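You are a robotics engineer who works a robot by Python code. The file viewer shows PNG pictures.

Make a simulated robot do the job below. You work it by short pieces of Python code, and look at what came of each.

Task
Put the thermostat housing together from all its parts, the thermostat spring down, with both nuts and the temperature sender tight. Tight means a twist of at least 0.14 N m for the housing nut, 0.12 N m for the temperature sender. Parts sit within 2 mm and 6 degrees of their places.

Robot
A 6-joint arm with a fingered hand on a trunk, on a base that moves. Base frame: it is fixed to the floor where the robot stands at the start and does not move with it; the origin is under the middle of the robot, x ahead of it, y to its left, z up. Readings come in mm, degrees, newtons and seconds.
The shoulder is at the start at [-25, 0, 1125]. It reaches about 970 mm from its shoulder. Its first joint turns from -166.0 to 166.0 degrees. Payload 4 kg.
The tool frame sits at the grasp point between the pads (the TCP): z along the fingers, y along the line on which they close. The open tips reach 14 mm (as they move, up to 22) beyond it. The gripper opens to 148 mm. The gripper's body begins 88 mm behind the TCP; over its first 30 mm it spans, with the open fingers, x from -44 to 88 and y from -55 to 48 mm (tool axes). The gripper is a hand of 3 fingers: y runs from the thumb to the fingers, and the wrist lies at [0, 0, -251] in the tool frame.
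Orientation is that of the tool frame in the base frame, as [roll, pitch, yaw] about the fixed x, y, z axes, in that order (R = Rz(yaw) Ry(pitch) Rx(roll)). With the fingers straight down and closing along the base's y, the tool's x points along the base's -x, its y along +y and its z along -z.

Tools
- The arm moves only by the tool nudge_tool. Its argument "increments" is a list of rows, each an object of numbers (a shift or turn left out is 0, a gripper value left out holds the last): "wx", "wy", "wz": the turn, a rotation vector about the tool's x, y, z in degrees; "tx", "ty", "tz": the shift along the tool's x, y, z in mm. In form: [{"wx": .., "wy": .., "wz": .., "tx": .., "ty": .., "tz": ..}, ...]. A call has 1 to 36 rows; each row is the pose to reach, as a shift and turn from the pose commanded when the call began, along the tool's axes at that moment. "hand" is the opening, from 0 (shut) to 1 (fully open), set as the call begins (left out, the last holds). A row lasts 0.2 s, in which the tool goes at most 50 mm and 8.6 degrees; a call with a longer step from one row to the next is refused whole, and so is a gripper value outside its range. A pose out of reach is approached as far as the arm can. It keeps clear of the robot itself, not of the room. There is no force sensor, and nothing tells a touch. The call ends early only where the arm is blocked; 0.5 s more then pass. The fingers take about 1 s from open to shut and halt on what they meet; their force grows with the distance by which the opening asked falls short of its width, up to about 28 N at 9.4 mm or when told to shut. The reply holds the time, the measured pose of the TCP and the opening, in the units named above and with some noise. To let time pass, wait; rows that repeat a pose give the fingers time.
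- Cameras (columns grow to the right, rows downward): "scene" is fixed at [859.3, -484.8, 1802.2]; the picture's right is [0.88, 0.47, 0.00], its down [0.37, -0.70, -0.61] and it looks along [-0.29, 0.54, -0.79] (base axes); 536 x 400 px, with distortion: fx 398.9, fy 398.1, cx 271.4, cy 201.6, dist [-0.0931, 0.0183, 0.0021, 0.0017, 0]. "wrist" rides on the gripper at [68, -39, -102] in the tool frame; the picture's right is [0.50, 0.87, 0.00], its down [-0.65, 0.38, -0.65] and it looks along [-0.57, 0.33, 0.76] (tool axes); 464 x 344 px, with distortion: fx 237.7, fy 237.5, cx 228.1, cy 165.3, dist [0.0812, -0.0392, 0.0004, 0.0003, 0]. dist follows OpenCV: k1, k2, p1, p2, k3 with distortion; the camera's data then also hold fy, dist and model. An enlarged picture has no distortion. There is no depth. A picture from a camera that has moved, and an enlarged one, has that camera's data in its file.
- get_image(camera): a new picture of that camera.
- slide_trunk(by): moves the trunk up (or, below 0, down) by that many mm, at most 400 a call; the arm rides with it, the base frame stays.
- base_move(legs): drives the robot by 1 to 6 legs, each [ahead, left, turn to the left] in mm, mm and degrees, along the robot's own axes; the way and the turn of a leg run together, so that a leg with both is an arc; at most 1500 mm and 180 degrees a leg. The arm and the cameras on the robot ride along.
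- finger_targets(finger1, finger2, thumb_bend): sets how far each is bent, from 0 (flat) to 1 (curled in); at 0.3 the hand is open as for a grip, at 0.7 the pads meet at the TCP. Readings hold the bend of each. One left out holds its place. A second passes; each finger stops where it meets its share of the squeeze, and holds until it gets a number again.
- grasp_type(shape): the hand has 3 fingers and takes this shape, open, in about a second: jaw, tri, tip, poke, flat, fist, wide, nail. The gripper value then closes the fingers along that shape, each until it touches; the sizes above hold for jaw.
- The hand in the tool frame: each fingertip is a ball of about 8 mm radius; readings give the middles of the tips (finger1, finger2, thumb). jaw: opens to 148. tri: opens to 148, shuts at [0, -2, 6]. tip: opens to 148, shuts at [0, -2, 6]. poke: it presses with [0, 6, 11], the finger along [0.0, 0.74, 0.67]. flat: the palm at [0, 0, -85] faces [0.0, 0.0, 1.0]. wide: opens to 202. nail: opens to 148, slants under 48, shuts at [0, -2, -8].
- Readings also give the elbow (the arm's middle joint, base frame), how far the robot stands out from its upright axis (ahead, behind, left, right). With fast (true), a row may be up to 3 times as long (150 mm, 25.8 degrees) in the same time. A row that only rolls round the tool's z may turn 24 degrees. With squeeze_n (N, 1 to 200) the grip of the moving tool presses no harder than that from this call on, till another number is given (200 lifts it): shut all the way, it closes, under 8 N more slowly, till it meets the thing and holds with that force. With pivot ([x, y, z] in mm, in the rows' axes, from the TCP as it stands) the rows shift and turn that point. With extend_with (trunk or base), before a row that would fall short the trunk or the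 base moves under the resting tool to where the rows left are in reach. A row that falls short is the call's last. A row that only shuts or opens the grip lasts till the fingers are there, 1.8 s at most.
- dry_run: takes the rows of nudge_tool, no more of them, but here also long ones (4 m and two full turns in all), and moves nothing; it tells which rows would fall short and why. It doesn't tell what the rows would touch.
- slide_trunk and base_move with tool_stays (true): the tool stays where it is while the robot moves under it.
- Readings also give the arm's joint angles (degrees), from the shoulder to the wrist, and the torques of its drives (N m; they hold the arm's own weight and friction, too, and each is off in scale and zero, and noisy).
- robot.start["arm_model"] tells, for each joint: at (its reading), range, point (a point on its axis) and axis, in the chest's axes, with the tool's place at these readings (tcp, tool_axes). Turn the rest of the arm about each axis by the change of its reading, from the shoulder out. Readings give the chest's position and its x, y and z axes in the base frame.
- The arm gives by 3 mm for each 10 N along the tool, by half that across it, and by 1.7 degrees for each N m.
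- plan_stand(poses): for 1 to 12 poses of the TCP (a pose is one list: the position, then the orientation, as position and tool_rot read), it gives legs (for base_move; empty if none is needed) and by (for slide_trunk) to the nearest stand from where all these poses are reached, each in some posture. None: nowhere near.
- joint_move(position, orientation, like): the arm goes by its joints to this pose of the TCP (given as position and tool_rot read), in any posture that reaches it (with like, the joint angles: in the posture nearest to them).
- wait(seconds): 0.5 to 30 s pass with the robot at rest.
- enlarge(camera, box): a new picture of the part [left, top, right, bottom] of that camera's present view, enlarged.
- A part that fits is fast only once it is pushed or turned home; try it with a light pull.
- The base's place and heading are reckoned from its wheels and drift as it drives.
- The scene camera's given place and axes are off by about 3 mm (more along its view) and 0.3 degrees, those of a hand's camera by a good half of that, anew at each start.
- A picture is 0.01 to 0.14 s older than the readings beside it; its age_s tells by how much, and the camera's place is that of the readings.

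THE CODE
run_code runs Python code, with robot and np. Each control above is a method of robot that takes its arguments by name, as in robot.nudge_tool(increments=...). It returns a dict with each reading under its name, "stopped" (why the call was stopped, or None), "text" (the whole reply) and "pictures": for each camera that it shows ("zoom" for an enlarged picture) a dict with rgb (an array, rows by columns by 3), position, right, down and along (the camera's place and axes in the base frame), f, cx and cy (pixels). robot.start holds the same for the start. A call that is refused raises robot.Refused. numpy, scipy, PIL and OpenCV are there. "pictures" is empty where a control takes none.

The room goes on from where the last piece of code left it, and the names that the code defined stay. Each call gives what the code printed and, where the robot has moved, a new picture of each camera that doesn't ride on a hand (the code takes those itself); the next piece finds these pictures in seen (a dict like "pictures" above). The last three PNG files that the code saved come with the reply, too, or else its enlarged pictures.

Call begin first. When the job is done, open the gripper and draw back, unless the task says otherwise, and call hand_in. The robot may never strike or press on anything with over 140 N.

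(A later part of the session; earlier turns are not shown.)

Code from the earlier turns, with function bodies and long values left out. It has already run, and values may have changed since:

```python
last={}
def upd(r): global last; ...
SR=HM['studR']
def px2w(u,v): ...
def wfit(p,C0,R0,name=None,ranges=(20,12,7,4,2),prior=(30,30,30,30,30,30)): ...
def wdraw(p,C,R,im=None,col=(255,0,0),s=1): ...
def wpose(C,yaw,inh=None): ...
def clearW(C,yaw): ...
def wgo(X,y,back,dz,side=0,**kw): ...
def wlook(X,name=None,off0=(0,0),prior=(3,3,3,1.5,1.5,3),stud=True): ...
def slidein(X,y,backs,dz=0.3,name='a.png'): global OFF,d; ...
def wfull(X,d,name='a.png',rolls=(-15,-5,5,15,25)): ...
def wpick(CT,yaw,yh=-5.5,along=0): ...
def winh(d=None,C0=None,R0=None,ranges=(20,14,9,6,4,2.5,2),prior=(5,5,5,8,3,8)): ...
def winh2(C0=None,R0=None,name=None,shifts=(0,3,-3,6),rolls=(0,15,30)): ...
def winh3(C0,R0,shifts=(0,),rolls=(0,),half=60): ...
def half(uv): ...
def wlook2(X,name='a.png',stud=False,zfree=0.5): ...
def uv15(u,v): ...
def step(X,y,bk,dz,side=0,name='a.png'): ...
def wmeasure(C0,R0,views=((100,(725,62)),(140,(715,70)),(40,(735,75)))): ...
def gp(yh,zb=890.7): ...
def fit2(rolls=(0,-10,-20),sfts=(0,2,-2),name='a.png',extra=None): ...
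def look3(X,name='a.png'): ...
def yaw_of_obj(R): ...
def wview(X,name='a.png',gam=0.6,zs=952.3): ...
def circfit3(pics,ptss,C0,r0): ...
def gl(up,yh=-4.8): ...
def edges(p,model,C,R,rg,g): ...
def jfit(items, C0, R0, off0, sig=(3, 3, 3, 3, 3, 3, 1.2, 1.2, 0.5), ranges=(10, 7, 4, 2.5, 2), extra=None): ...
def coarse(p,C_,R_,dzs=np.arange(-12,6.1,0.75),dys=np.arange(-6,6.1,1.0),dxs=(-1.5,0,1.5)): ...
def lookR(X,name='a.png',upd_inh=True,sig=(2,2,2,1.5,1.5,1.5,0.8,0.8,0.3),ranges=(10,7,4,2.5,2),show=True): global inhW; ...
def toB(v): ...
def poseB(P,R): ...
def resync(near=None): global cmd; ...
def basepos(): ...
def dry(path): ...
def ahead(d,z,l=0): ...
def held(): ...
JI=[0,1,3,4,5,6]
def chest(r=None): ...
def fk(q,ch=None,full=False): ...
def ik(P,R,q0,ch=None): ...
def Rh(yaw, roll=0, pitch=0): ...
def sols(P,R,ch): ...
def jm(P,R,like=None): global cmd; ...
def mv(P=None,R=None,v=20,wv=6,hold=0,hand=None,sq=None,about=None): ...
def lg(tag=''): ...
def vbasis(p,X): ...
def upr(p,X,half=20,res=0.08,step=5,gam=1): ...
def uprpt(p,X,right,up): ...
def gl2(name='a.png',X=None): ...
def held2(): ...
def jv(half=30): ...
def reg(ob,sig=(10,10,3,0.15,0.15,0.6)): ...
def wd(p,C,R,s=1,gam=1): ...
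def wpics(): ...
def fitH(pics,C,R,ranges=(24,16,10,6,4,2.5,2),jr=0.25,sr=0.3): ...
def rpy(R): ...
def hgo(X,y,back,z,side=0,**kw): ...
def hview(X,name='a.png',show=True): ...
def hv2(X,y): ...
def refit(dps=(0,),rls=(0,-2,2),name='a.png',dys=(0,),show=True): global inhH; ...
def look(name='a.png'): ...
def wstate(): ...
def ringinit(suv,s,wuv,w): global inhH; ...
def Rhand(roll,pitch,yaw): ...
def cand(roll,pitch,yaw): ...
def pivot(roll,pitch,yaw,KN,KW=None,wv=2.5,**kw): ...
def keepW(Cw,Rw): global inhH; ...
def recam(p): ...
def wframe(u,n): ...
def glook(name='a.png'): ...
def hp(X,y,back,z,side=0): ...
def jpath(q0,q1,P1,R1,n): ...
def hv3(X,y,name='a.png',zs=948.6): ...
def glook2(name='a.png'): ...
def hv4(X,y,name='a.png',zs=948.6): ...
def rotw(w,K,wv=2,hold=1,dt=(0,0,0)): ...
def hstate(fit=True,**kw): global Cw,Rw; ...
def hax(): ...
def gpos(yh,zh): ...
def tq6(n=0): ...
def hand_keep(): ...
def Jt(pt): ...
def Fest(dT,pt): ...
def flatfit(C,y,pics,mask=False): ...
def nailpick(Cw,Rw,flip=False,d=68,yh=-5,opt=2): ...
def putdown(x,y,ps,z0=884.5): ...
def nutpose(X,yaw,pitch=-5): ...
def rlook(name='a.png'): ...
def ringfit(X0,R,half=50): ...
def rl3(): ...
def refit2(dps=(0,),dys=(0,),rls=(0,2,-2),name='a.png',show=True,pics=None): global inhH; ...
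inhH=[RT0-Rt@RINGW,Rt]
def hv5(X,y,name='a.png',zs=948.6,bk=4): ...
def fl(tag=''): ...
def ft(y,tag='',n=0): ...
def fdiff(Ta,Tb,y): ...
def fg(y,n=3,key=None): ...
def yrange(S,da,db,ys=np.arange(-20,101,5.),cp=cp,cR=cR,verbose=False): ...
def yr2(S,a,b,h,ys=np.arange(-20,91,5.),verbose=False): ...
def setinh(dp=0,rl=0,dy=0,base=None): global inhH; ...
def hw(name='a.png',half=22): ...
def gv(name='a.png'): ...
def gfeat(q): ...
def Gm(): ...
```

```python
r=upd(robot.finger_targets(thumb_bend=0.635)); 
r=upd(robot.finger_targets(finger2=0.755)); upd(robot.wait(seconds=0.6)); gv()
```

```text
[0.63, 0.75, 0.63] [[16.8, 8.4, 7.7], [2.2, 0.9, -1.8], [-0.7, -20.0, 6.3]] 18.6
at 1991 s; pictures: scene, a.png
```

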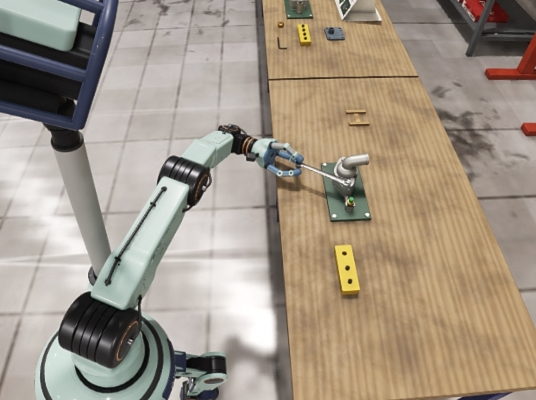

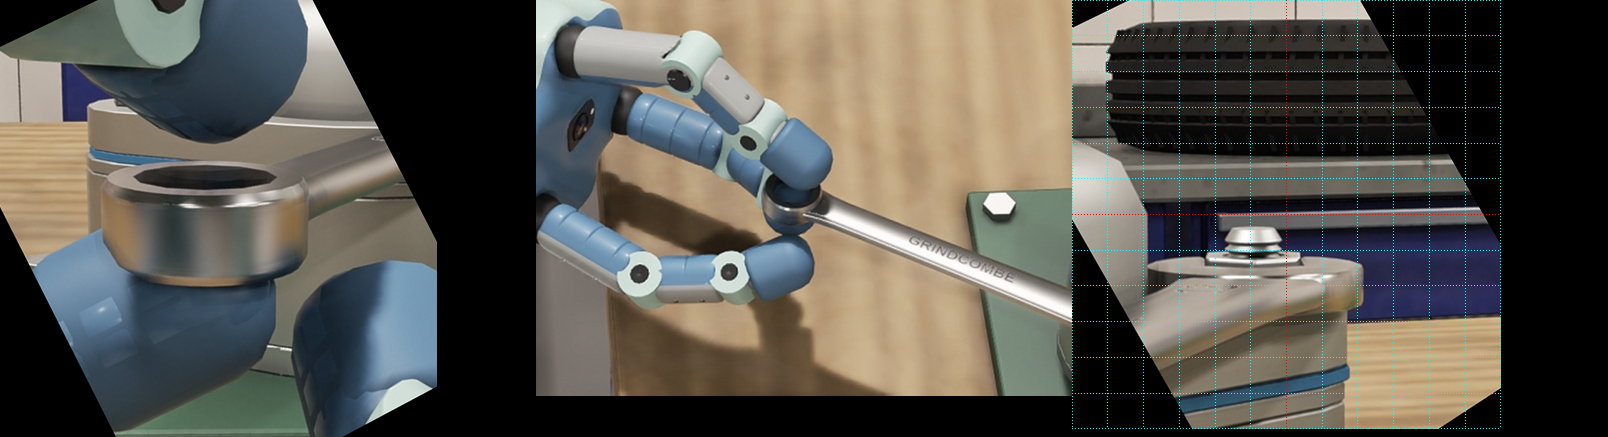

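```python
r=upd(robot.finger_targets(thumb_bend=0.67)); upd(robot.wait(seconds=0.5)); gv('c.png')
upd(robot.nudge_tool(increments=[{'tx':0}],squeeze_n=14)); print(last['bend'],last['fingertips'],last['shape'])
r=upd(robot.finger_targets(finger1=0.68,finger2=0.725)); gv()
```

```text
[0.63, 0.75, 0.67] [[16.8, 8.4, 7.7], [0.6, 1.7, -1.4], [-0.1, -13.2, 6.3]] 12.4
[0.63, 0.74, 0.67] [[16.8, 8.4, 7.7], [-1.1, -2.6, 0.3], [0.3, -16.1, 6.5]] fingers
[0.68, 0.73, 0.68] [[10.1, 5.8, 6.4], [-3.6, -0.4, 3.2], [-0.5, -12.9, 6.9]] 6.9
at 1995 s; pictures: scene, c.png, a.png
```

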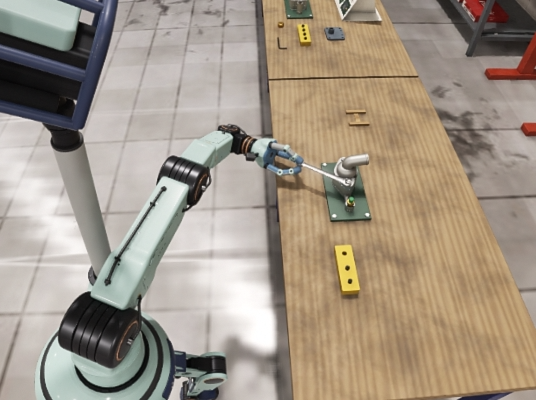

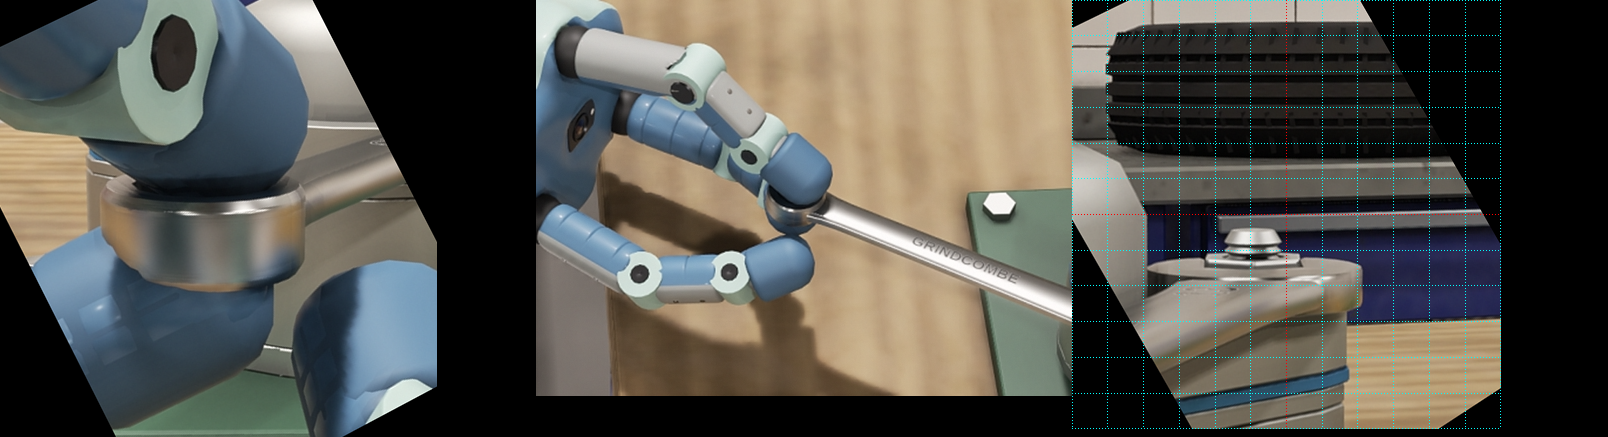

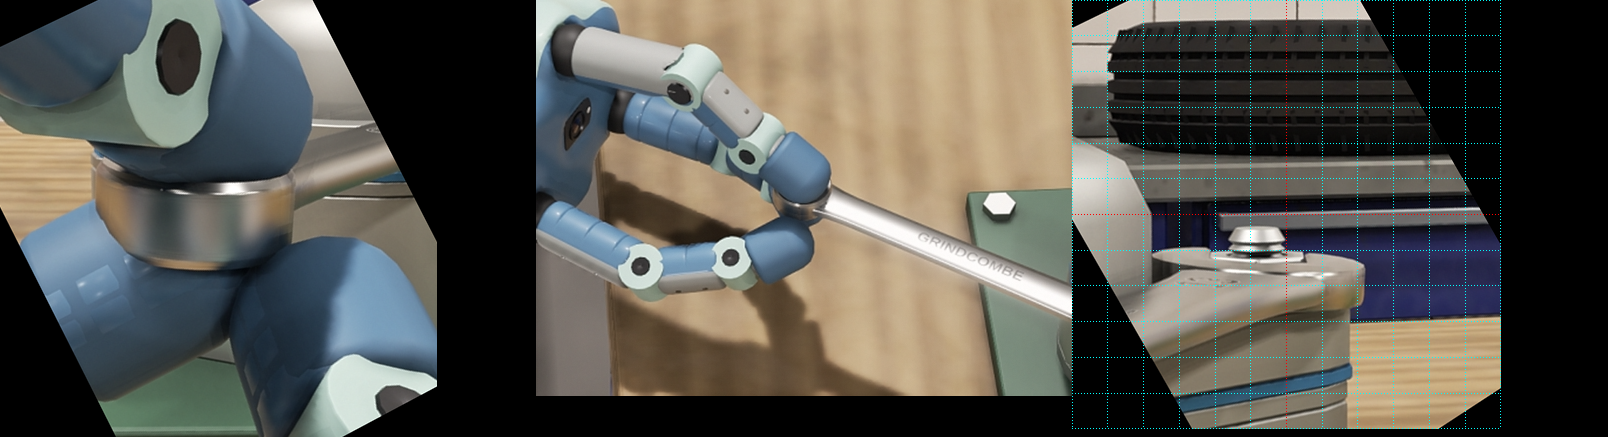

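```python
r=upd(robot.finger_targets(finger1=0.705,finger2=0.70)); gv()
```

```text
[0.71, 0.68, 0.67] [[5.3, 2.1, 4.1], [-9.6, 4.2, 6.6], [0.3, -14.0, 4.6]] 0.4
at 1996 s; pictures: scene, a.png
```

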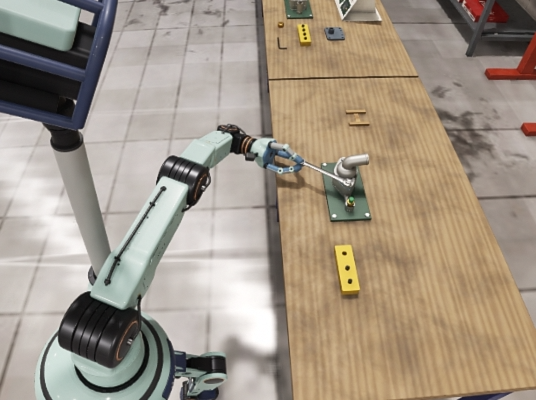

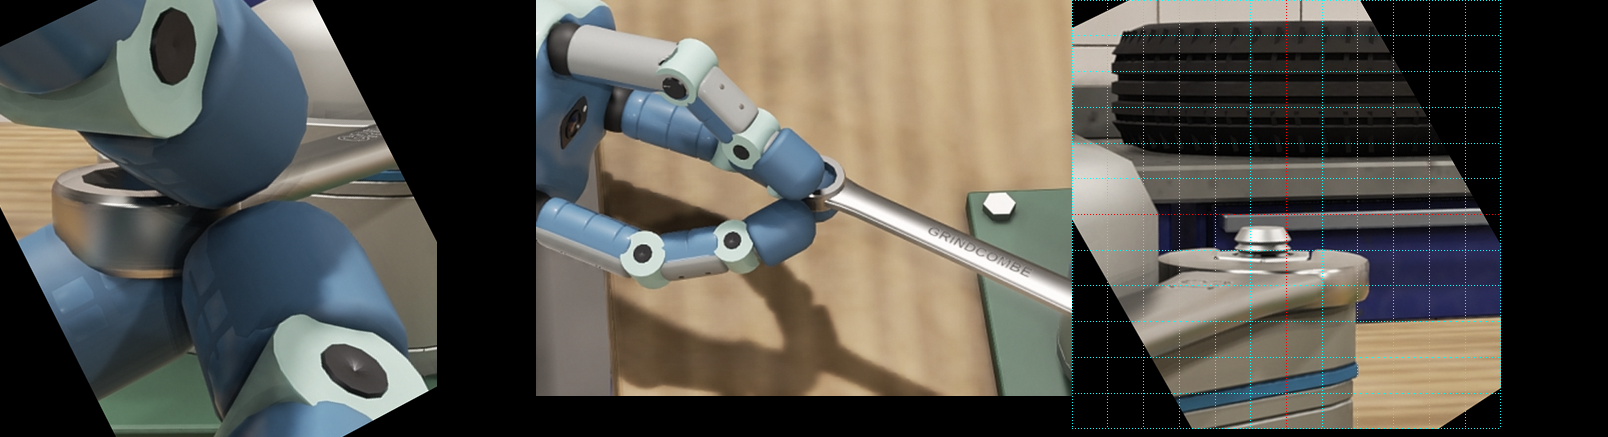

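```python
def ft_(**k):
    upd(robot.finger_targets(**k)); print(k,last['bend'],last['fingertips'])
def sqz(n): upd(robot.nudge_tool(increments=[{'tx':0}],squeeze_n=n))
sqz(6)
ft_(finger1=0.63,thumb_bend=0.635); upd(robot.wait(seconds=0.5))
ft_(finger2=0.745); upd(robot.wait(seconds=0.8)); gv()
```

```text
{'finger1': 0.63, 'thumb_bend': 0.635} [0.66, 0.7, 0.63] [[13.2, 8.9, 4.1], [-9.1, 3.5, 5.6], [0.2, -20.9, 5.8]]
{'finger2': 0.745} [0.63, 0.71, 0.63] [[17.6, 9.7, 5.4], [-5.1, 2.0, 4.2], [0.2, -20.9, 5.8]]
[0.63, 0.72, 0.63] [[17.6, 9.7, 5.4], [-5.1, 2.0, 4.2], [0.2, -20.9, 5.8]] 21.5
at 2000 s; pictures: scene, a.png
```

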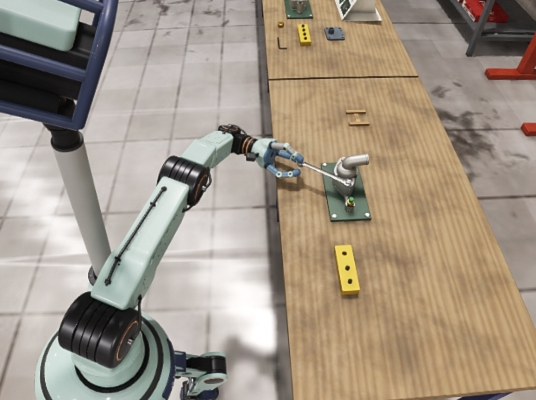

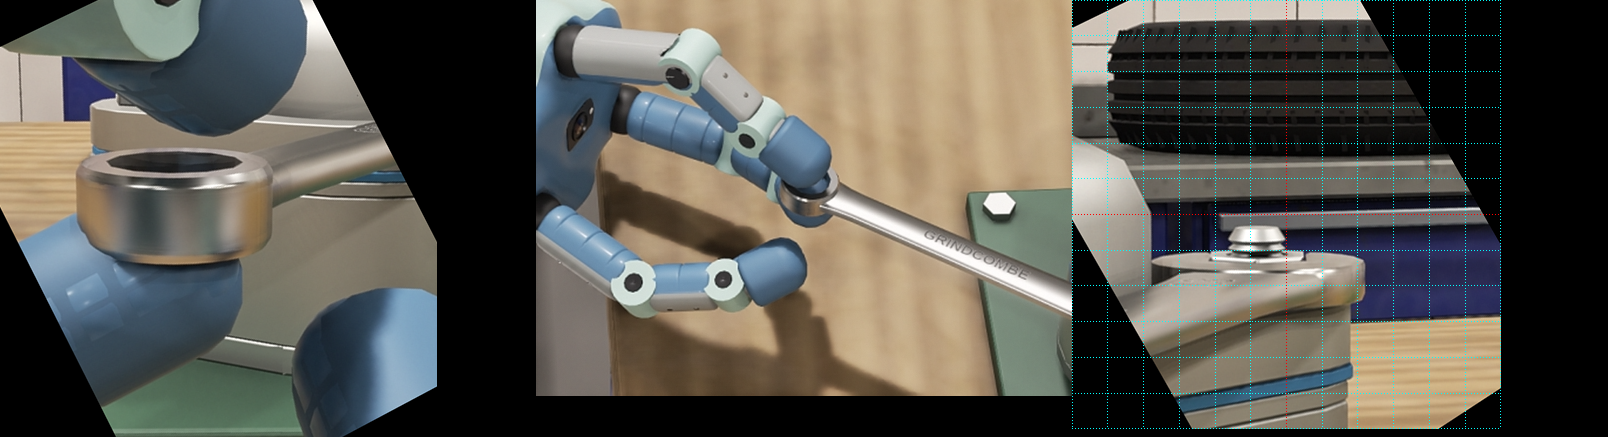

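```python
ft_(finger2=0.75); upd(robot.wait(seconds=0.6)); gv('c.png')
ft_(thumb_bend=0.67); upd(robot.wait(seconds=0.5)); gv('b.png')
```

```text
{'finger2': 0.75} [0.63, 0.75, 0.63] [[17.6, 9.7, 5.4], [3.0, 0.0, -1.4], [0.2, -20.9, 5.8]]
[0.63, 0.76, 0.63] [[17.6, 9.7, 5.4], [3.0, 0.0, -1.4], [0.2, -20.9, 5.8]] 21.5
{'thumb_bend': 0.67} [0.63, 0.75, 0.67] [[17.6, 9.7, 5.4], [3.3, 1.3, -1.4], [0.5, -14.3, 6.2]]
[0.63, 0.75, 0.67] [[17.6, 9.7, 5.4], [2.6, 3.1, -0.3], [-0.3, -12.8, 6.2]] 14.4
at 2003 s; pictures: scene, c.png, b.png
```

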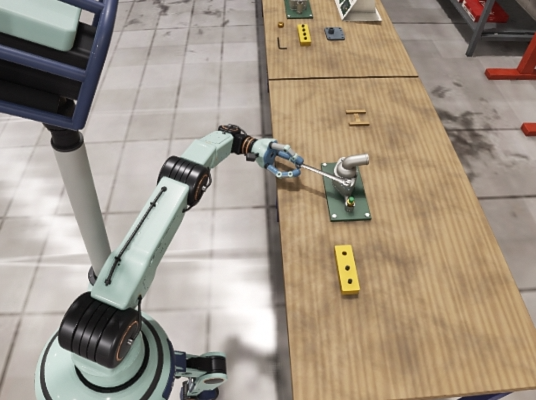

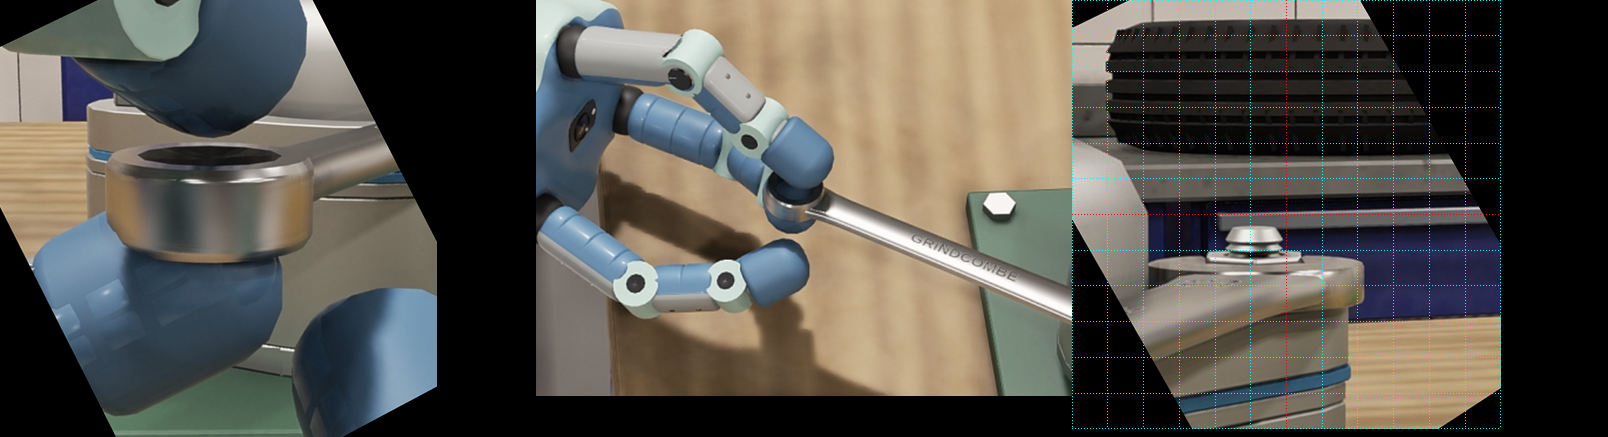

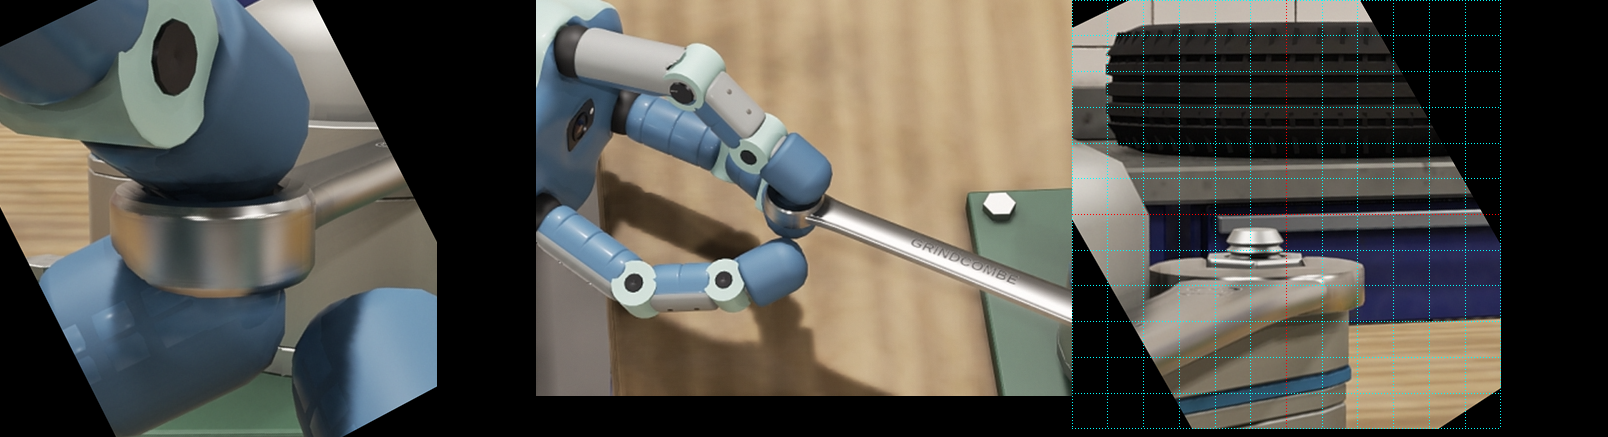

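```python
sqz(14)
ft_(finger1=0.68,finger2=0.73); gv('c.png')
ft_(thumb_bend=0.705); gv('b.png')
```

```text
{'finger1': 0.68, 'finger2': 0.73} [0.67, 0.73, 0.68] [[11.6, 6.7, 6.3], [0.4, 5.1, 0.3], [-0.4, -12.0, 6.4]]
[0.67, 0.73, 0.68] [[11.6, 6.7, 6.3], [0.4, 5.1, 0.3], [-0.4, -12.0, 6.4]] 7.7
{'thumb_bend': 0.705} [0.67, 0.73, 0.7] [[10.7, 5.1, 6.8], [-1.7, 1.7, 2.9], [0.3, -10.4, 7.2]]
[0.67, 0.73, 0.7] [[10.7, 5.1, 6.8], [-1.7, 1.7, 2.9], [0.3, -10.4, 7.2]] 4.7
at 2006 s; pictures: scene, c.png, b.png
```

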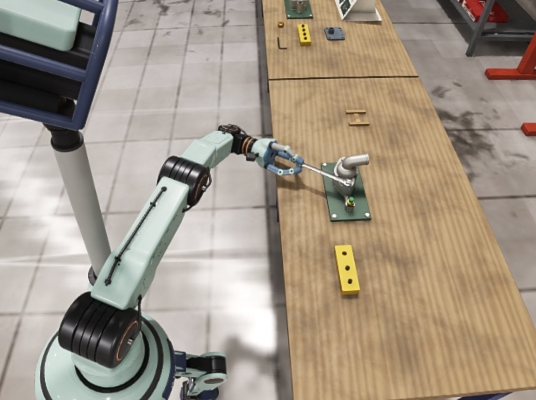

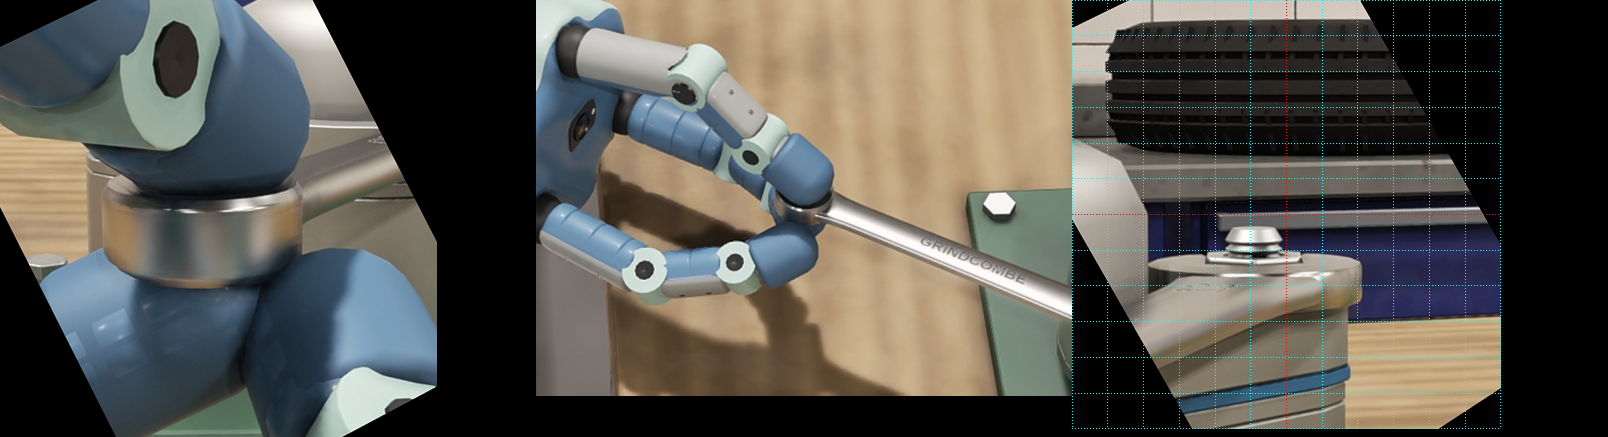

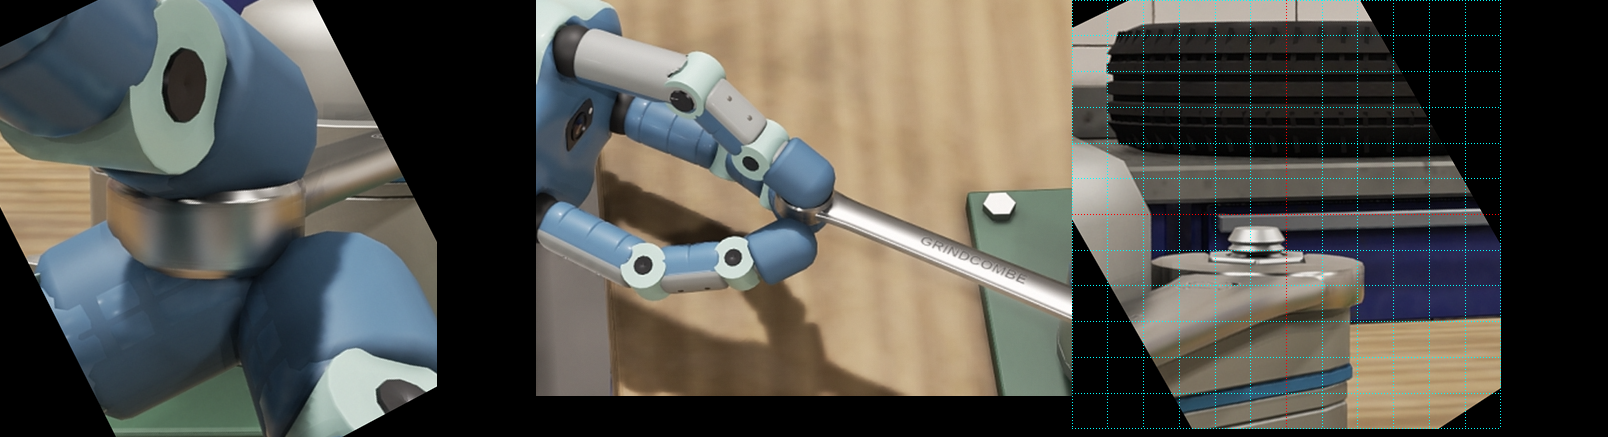

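```python
hv5(SR,-16.5,'c.png'); hgo(SR,-16.5,2.6,951.8,side=0.25,v=1); fg(-16.5,1,'x'); print(last['shape']); hv5(SR,-16.5,'b.png'); gv()
```

```text
y -16.5 Ftan 0.23 Fax 2.06 Fz 0.71 dT [ 1.45  0.54  0.25  0.11 -0.17 -0.05] r [11.9  2.4 11.7] err [ 1.7 -1.  -1.9]
fingers
[0.68, 0.73, 0.7] [[10.7, 5.1, 6.8], [-1.7, 1.7, 2.9], [0.1, -11.7, 7.8]] 4.8
at 2008 s; pictures: scene, c.png, b.png, a.png
```

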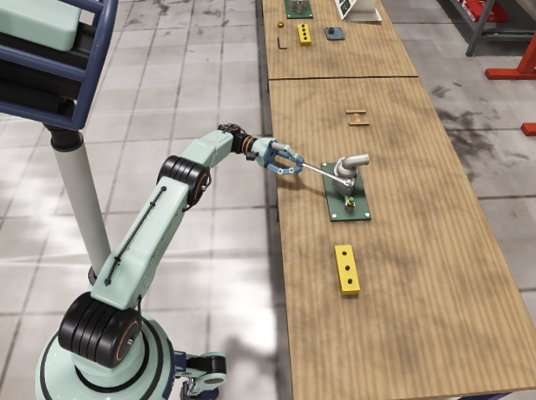

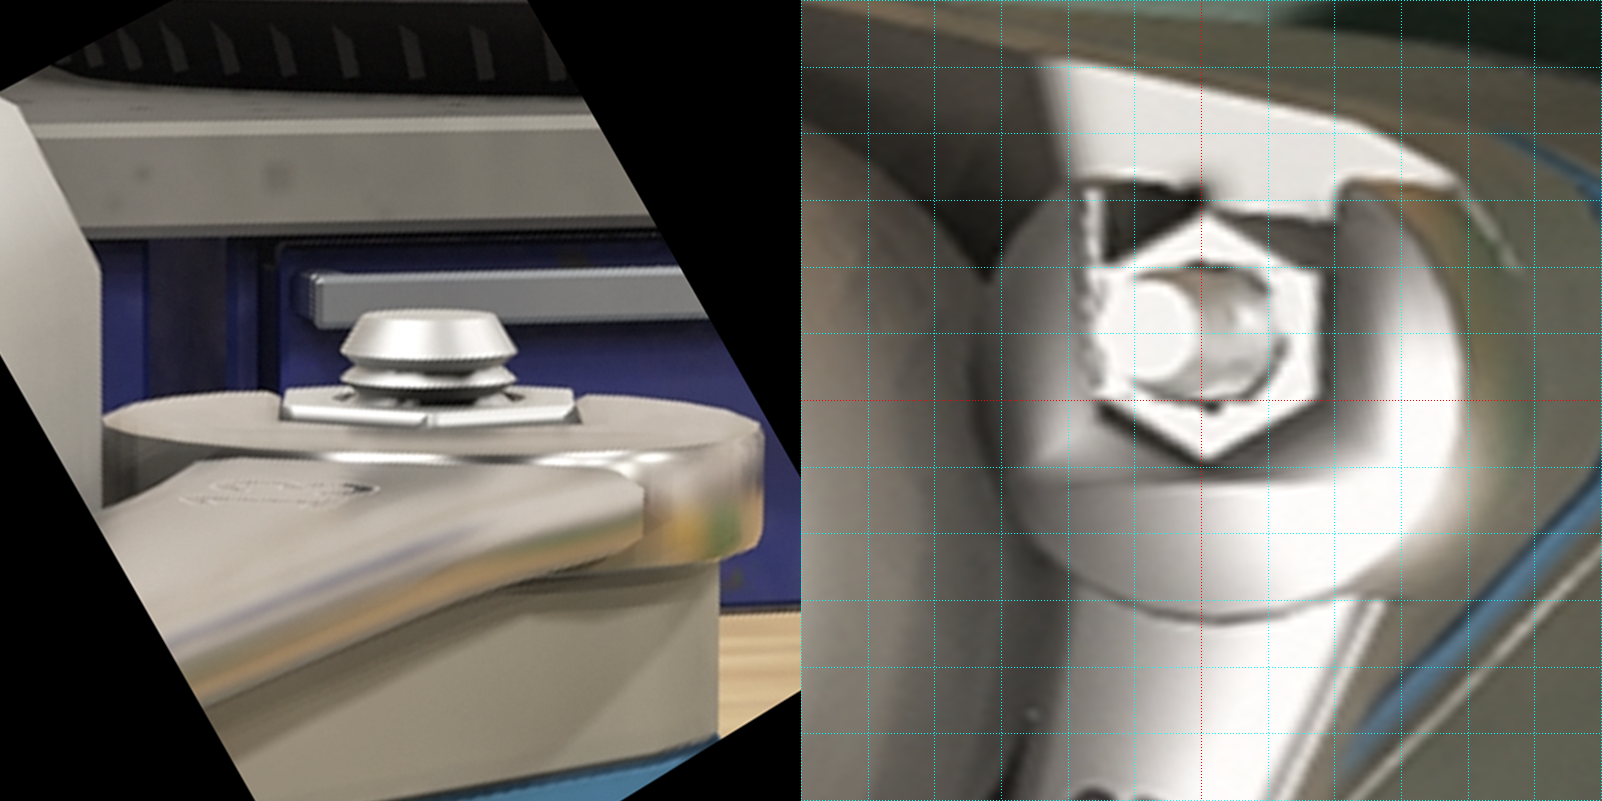

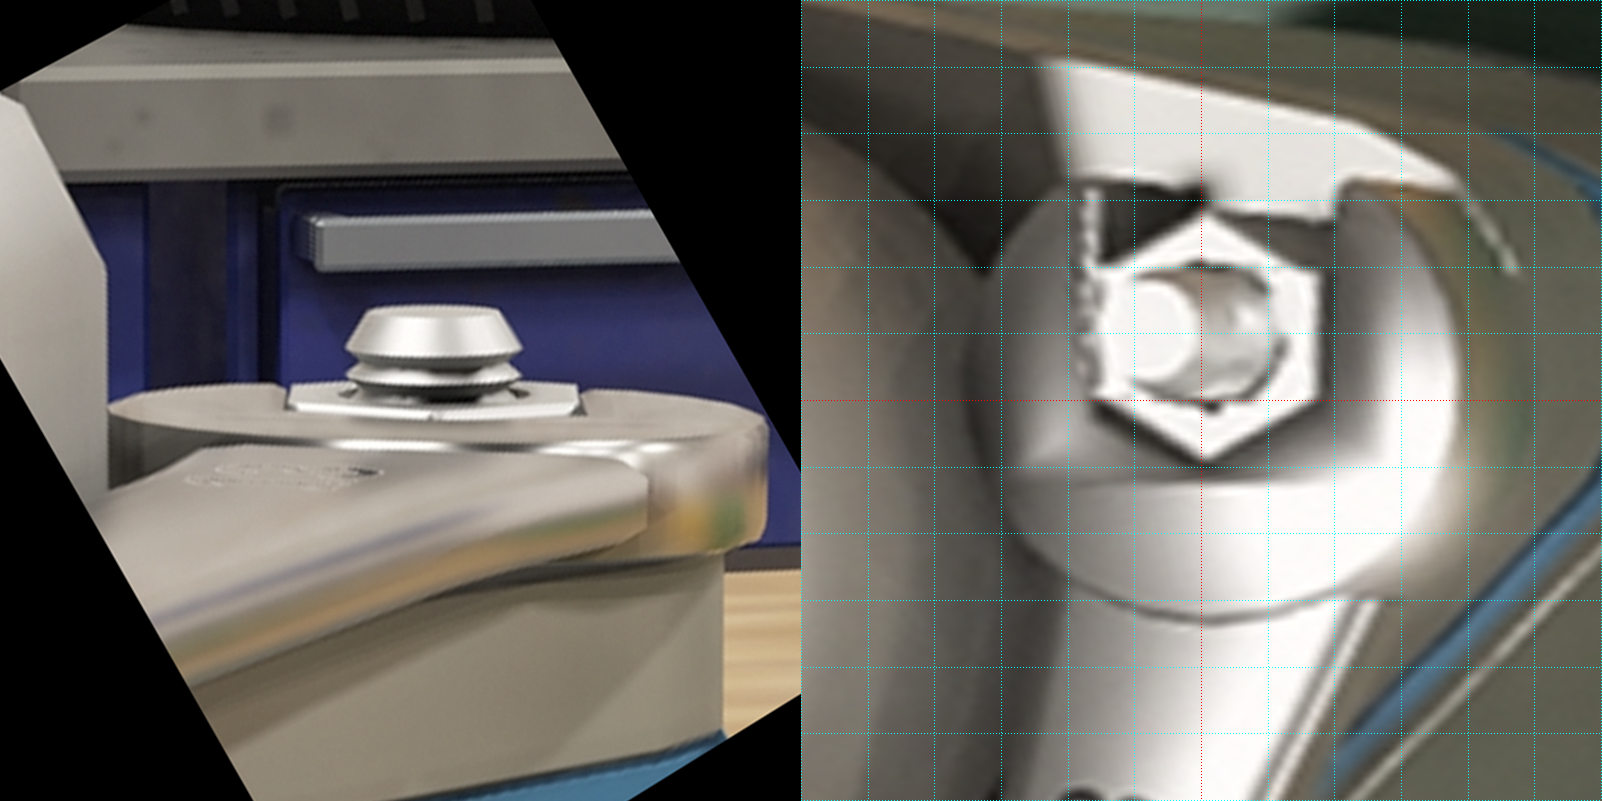

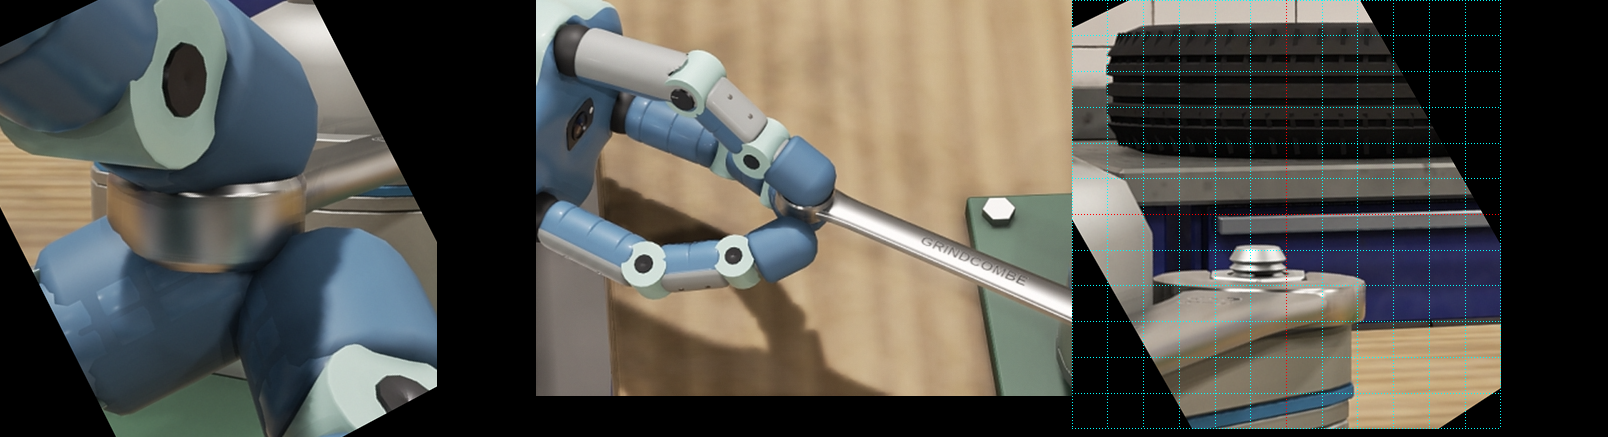

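```python
hgo(SR,-16.5,3.2,948.5,side=0.25,v=1.5)
ft_(finger2=0.715,thumb_bend=0.72); gv('c.png')
ft_(finger1=0.69); gv('b.png')
```

```text
{'finger2': 0.715, 'thumb_bend': 0.72} [0.66, 0.72, 0.7] [[11.6, 7.2, 7.4], [-0.9, 4.2, 5.3], [0.0, -9.1, 7.4]]
[0.66, 0.72, 0.7] [[11.6, 7.2, 7.4], [-0.9, 4.2, 5.3], [0.0, -9.1, 7.4]] 5.1
{'finger1': 0.69} [0.67, 0.72, 0.7] [[10.6, 8.2, 6.7], [-1.9, 5.1, 4.5], [0.7, -7.2, 6.5]]
[0.67, 0.72, 0.7] [[10.6, 8.2, 6.7], [-1.9, 5.1, 4.5], [0.7, -7.2, 6.5]] 4.0
at 2011 s; pictures: scene, c.png, b.png
```

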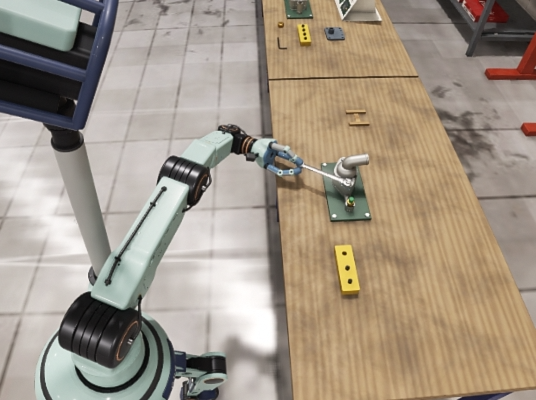

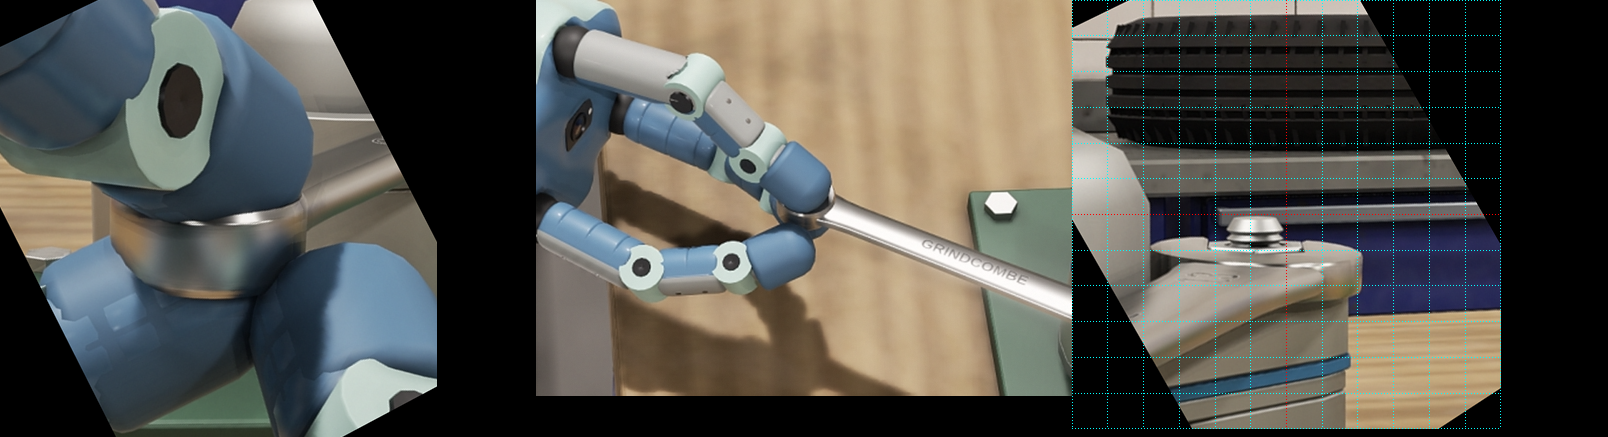

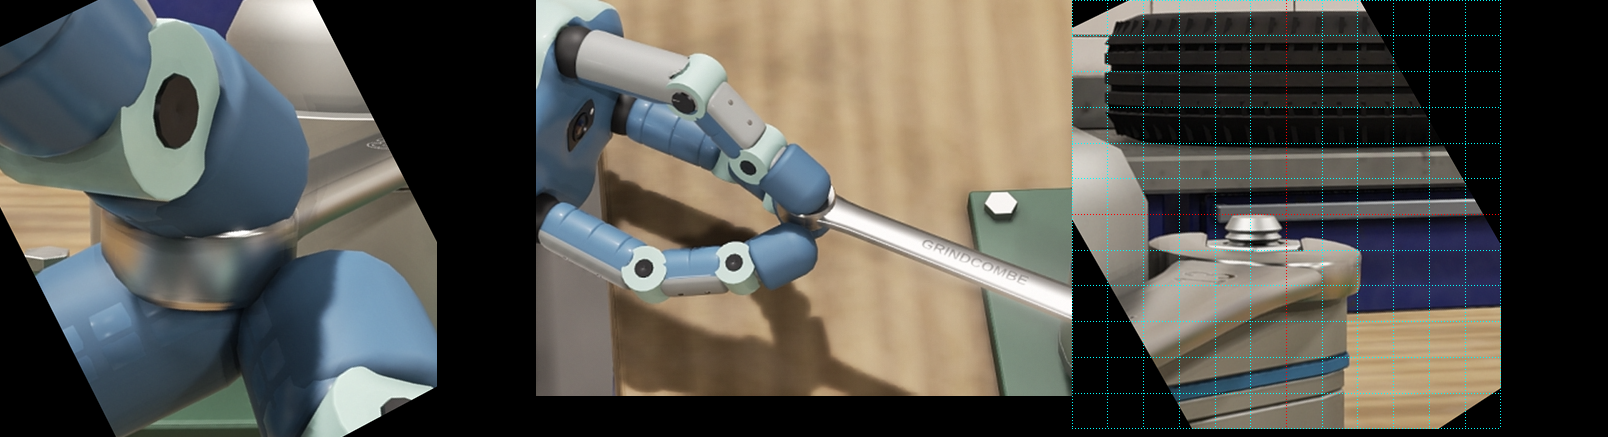

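```python
hgo(SR,-16.5,4.0,952.0,side=0.25,v=1.5); fg(-16.5,2,'x'); hv5(SR,-16.5,'c.png')
hgo(SR,-16.5,4.0,954.0,side=0.25,v=1.5); fg(-16.5,2,'x'); hv5(SR,-16.5,'b.png'); gv()
```

```text
y -16.5 Ftan 0.32 Fax -0.10 Fz -0.69 dT [-0.11  0.04  0.03 -0.23  0.04  0.02] r [13.4  5.4  7.2] err [ 3.  -1.  -2.5]
y -16.5 Ftan 0.16 Fax 0.03 Fz -0.79 dT [-0.01  0.    0.   -0.23  0.09  0.01] r [13.4  5.4  7.2] err [ 1.6 -2.5 -2.1]
[0.67, 0.72, 0.7] [[10.6, 8.2, 6.7], [-1.9, 5.1, 4.5], [0.7, -7.2, 6.5]] 3.8
at 2014 s; pictures: scene, c.png, b.png, a.png
```

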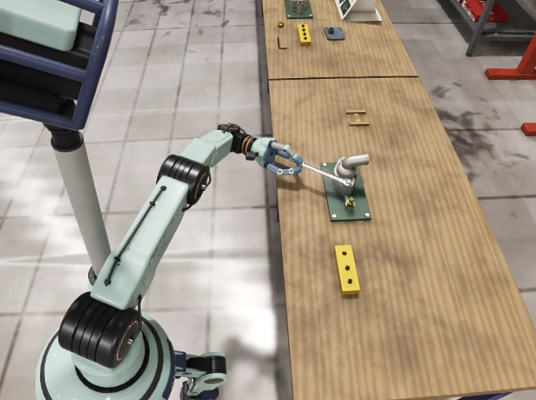

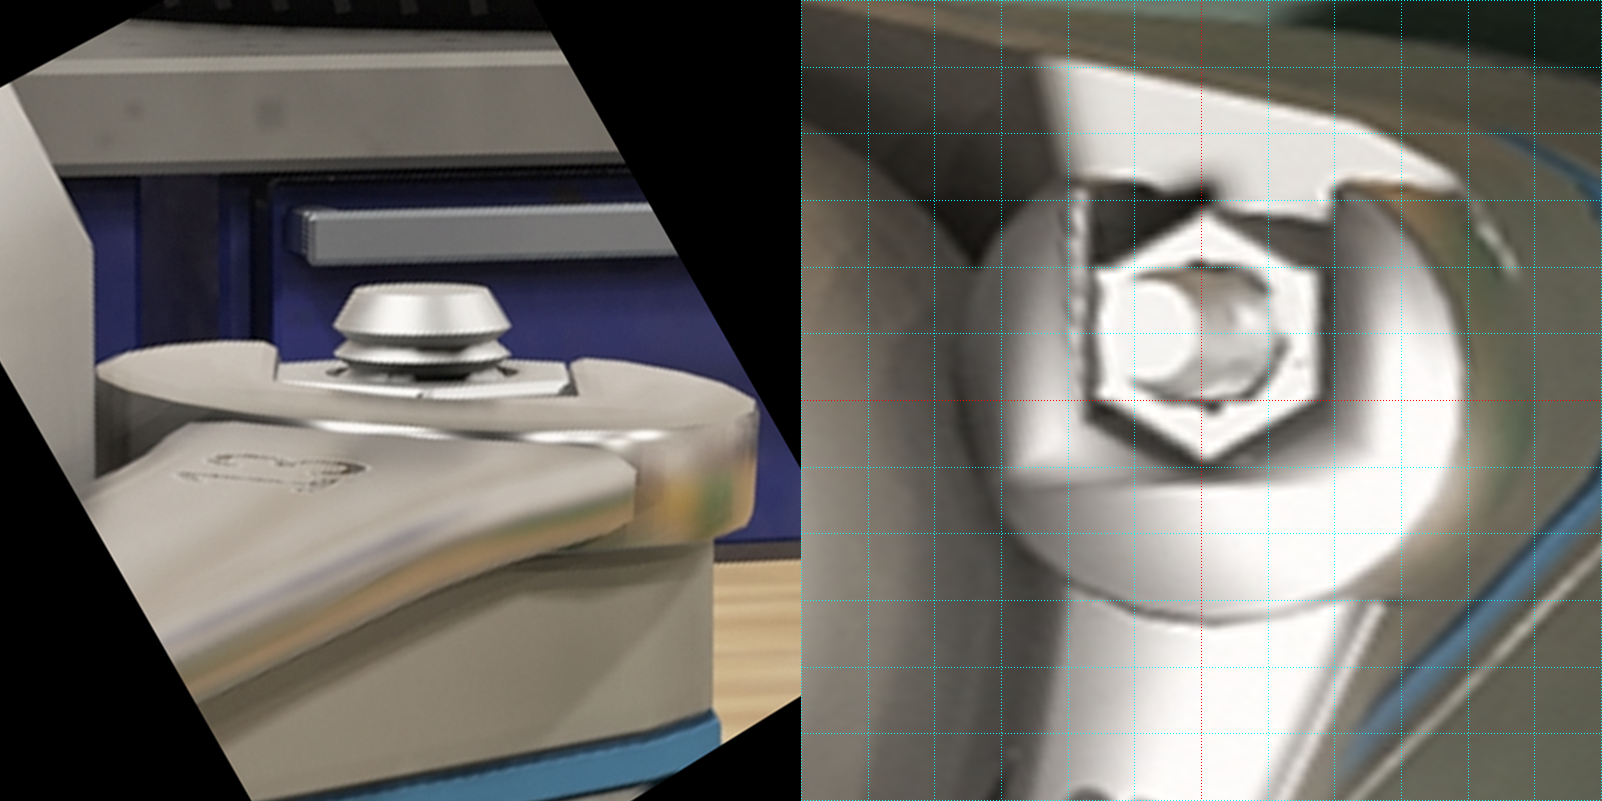

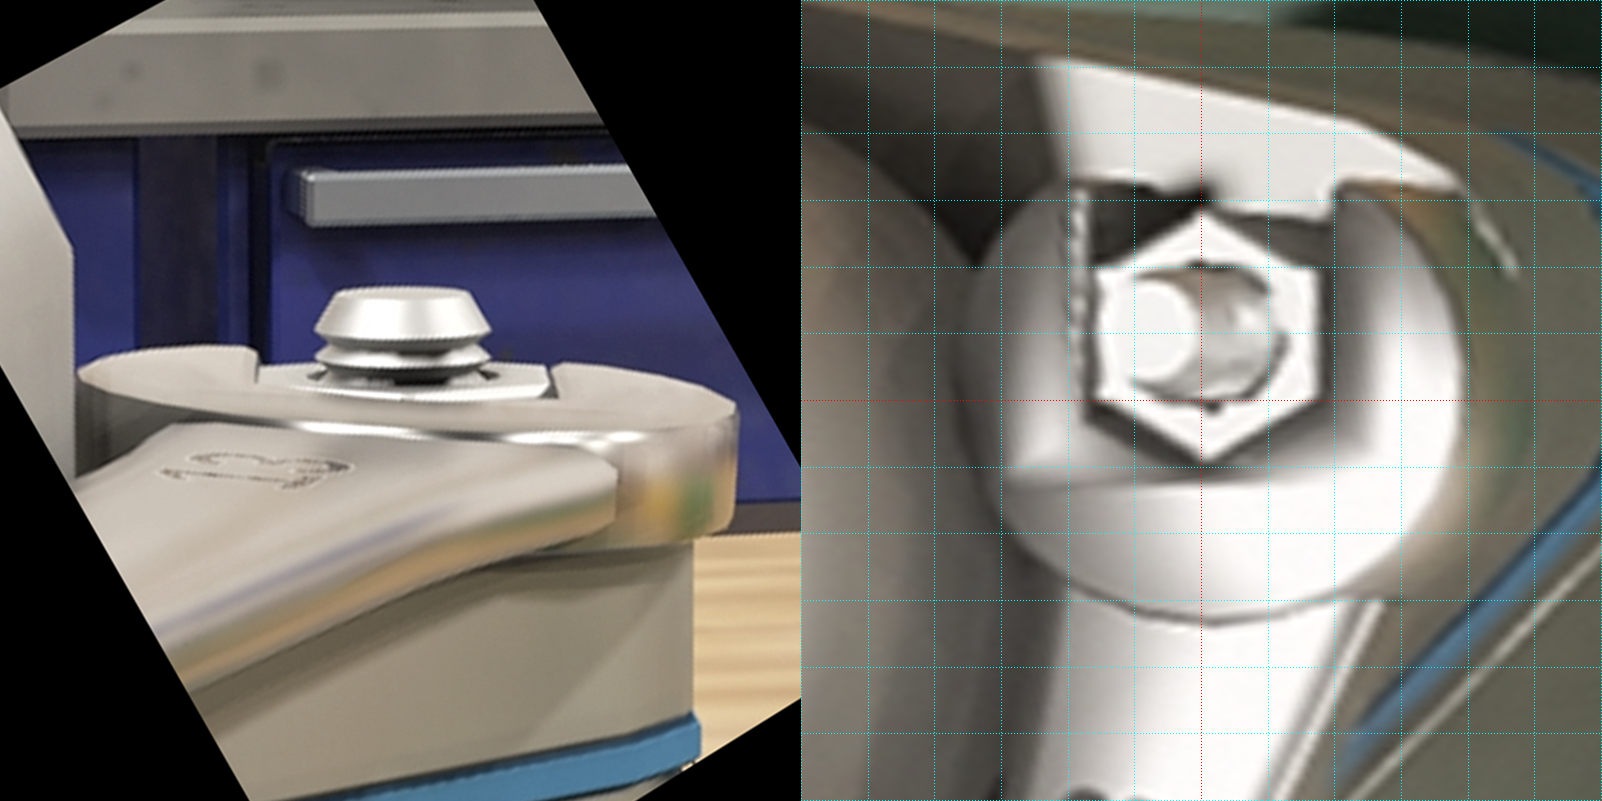

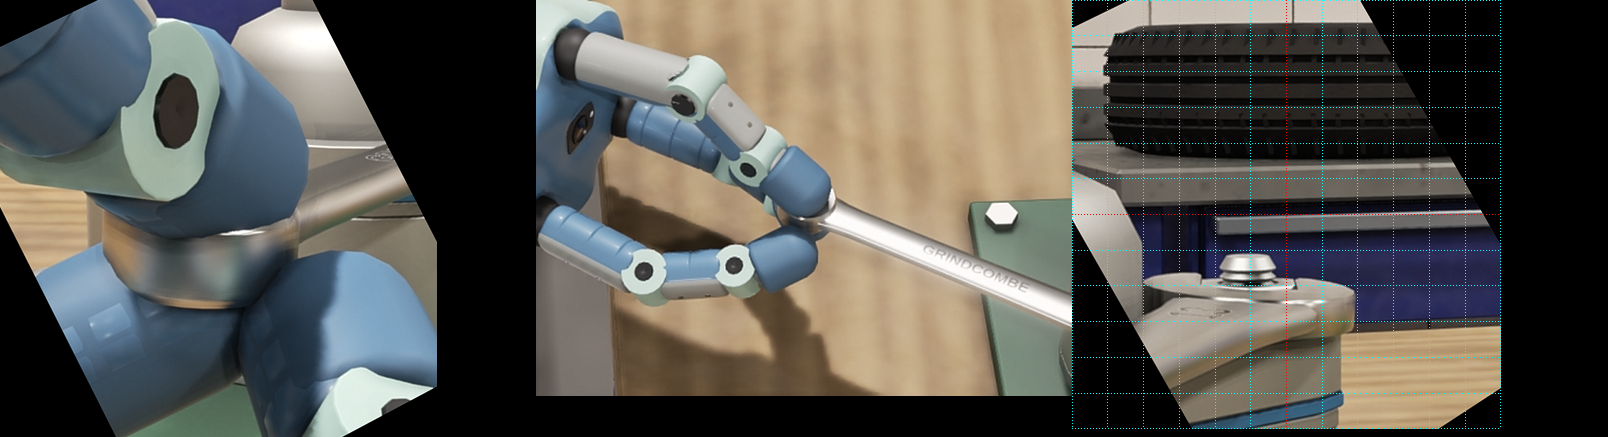

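```python
inhH[0]=inhH[0]+np.array([-0.5,3.0,1.5]); setinh(0,4.0,0)
for y in (43,40):
    P,R=hp(SR,y,18,948); print(y,ik(P,R,[-49,34,0,138,-157,89,-11])[0][JI].round(0))
hgo(SR,-16.5,2.6,948.0,side=0.25,v=1.5,wv=1.5); fg(-16.5,2,'x')
hgo(SR,-19,2.6,948.0,side=0.25,v=3,wv=1.3); fg(-19,3); hv5(SR,-19,'b.png'); gv(); lg()
```

```text
[ -6.3   4.8 157.2] [  3.87  -1.01 -16.53]
43 [ -46.   39.  138. -162.  100.  -10.]
40 [ -49.   39.  137. -155.   99.  -10.]
y -16.5 Ftan 0.04 Fax -2.00 Fz -0.30 dT [-1.31  0.3   0.22 -0.12  0.08  0.02] r [13.4  5.7  6.2] err [ 0.3 -1.7 -0.8]
y -19 Ftan 0.36 Fax -2.24 Fz -0.26 dT [-1.51  0.31  0.59 -0.18 -0.01  0.  ] r [13.4  5.7  6.2] err [ 1.7 -0.2 -0.2]
[0.67, 0.72, 0.7] [[10.6, 8.2, 6.7], [-2.8, 5.0, 3.8], [-0.5, -6.2, 5.0]] 3.7
 t 2017.2 P [602.4 -50.8 943.3] err [ 1.7 -0.2 -0.2] [ 0.1  0.  -0.2] tq [ -7.   -26.3   -6.82  -1.44   0.64  -0.05] r [13.4  5.7  6.2] tz [6.7 3.8 5. ] q [-68.  81.  31. -96. 108. -69.]
at 2017 s; pictures: scene, b.png, a.png
```

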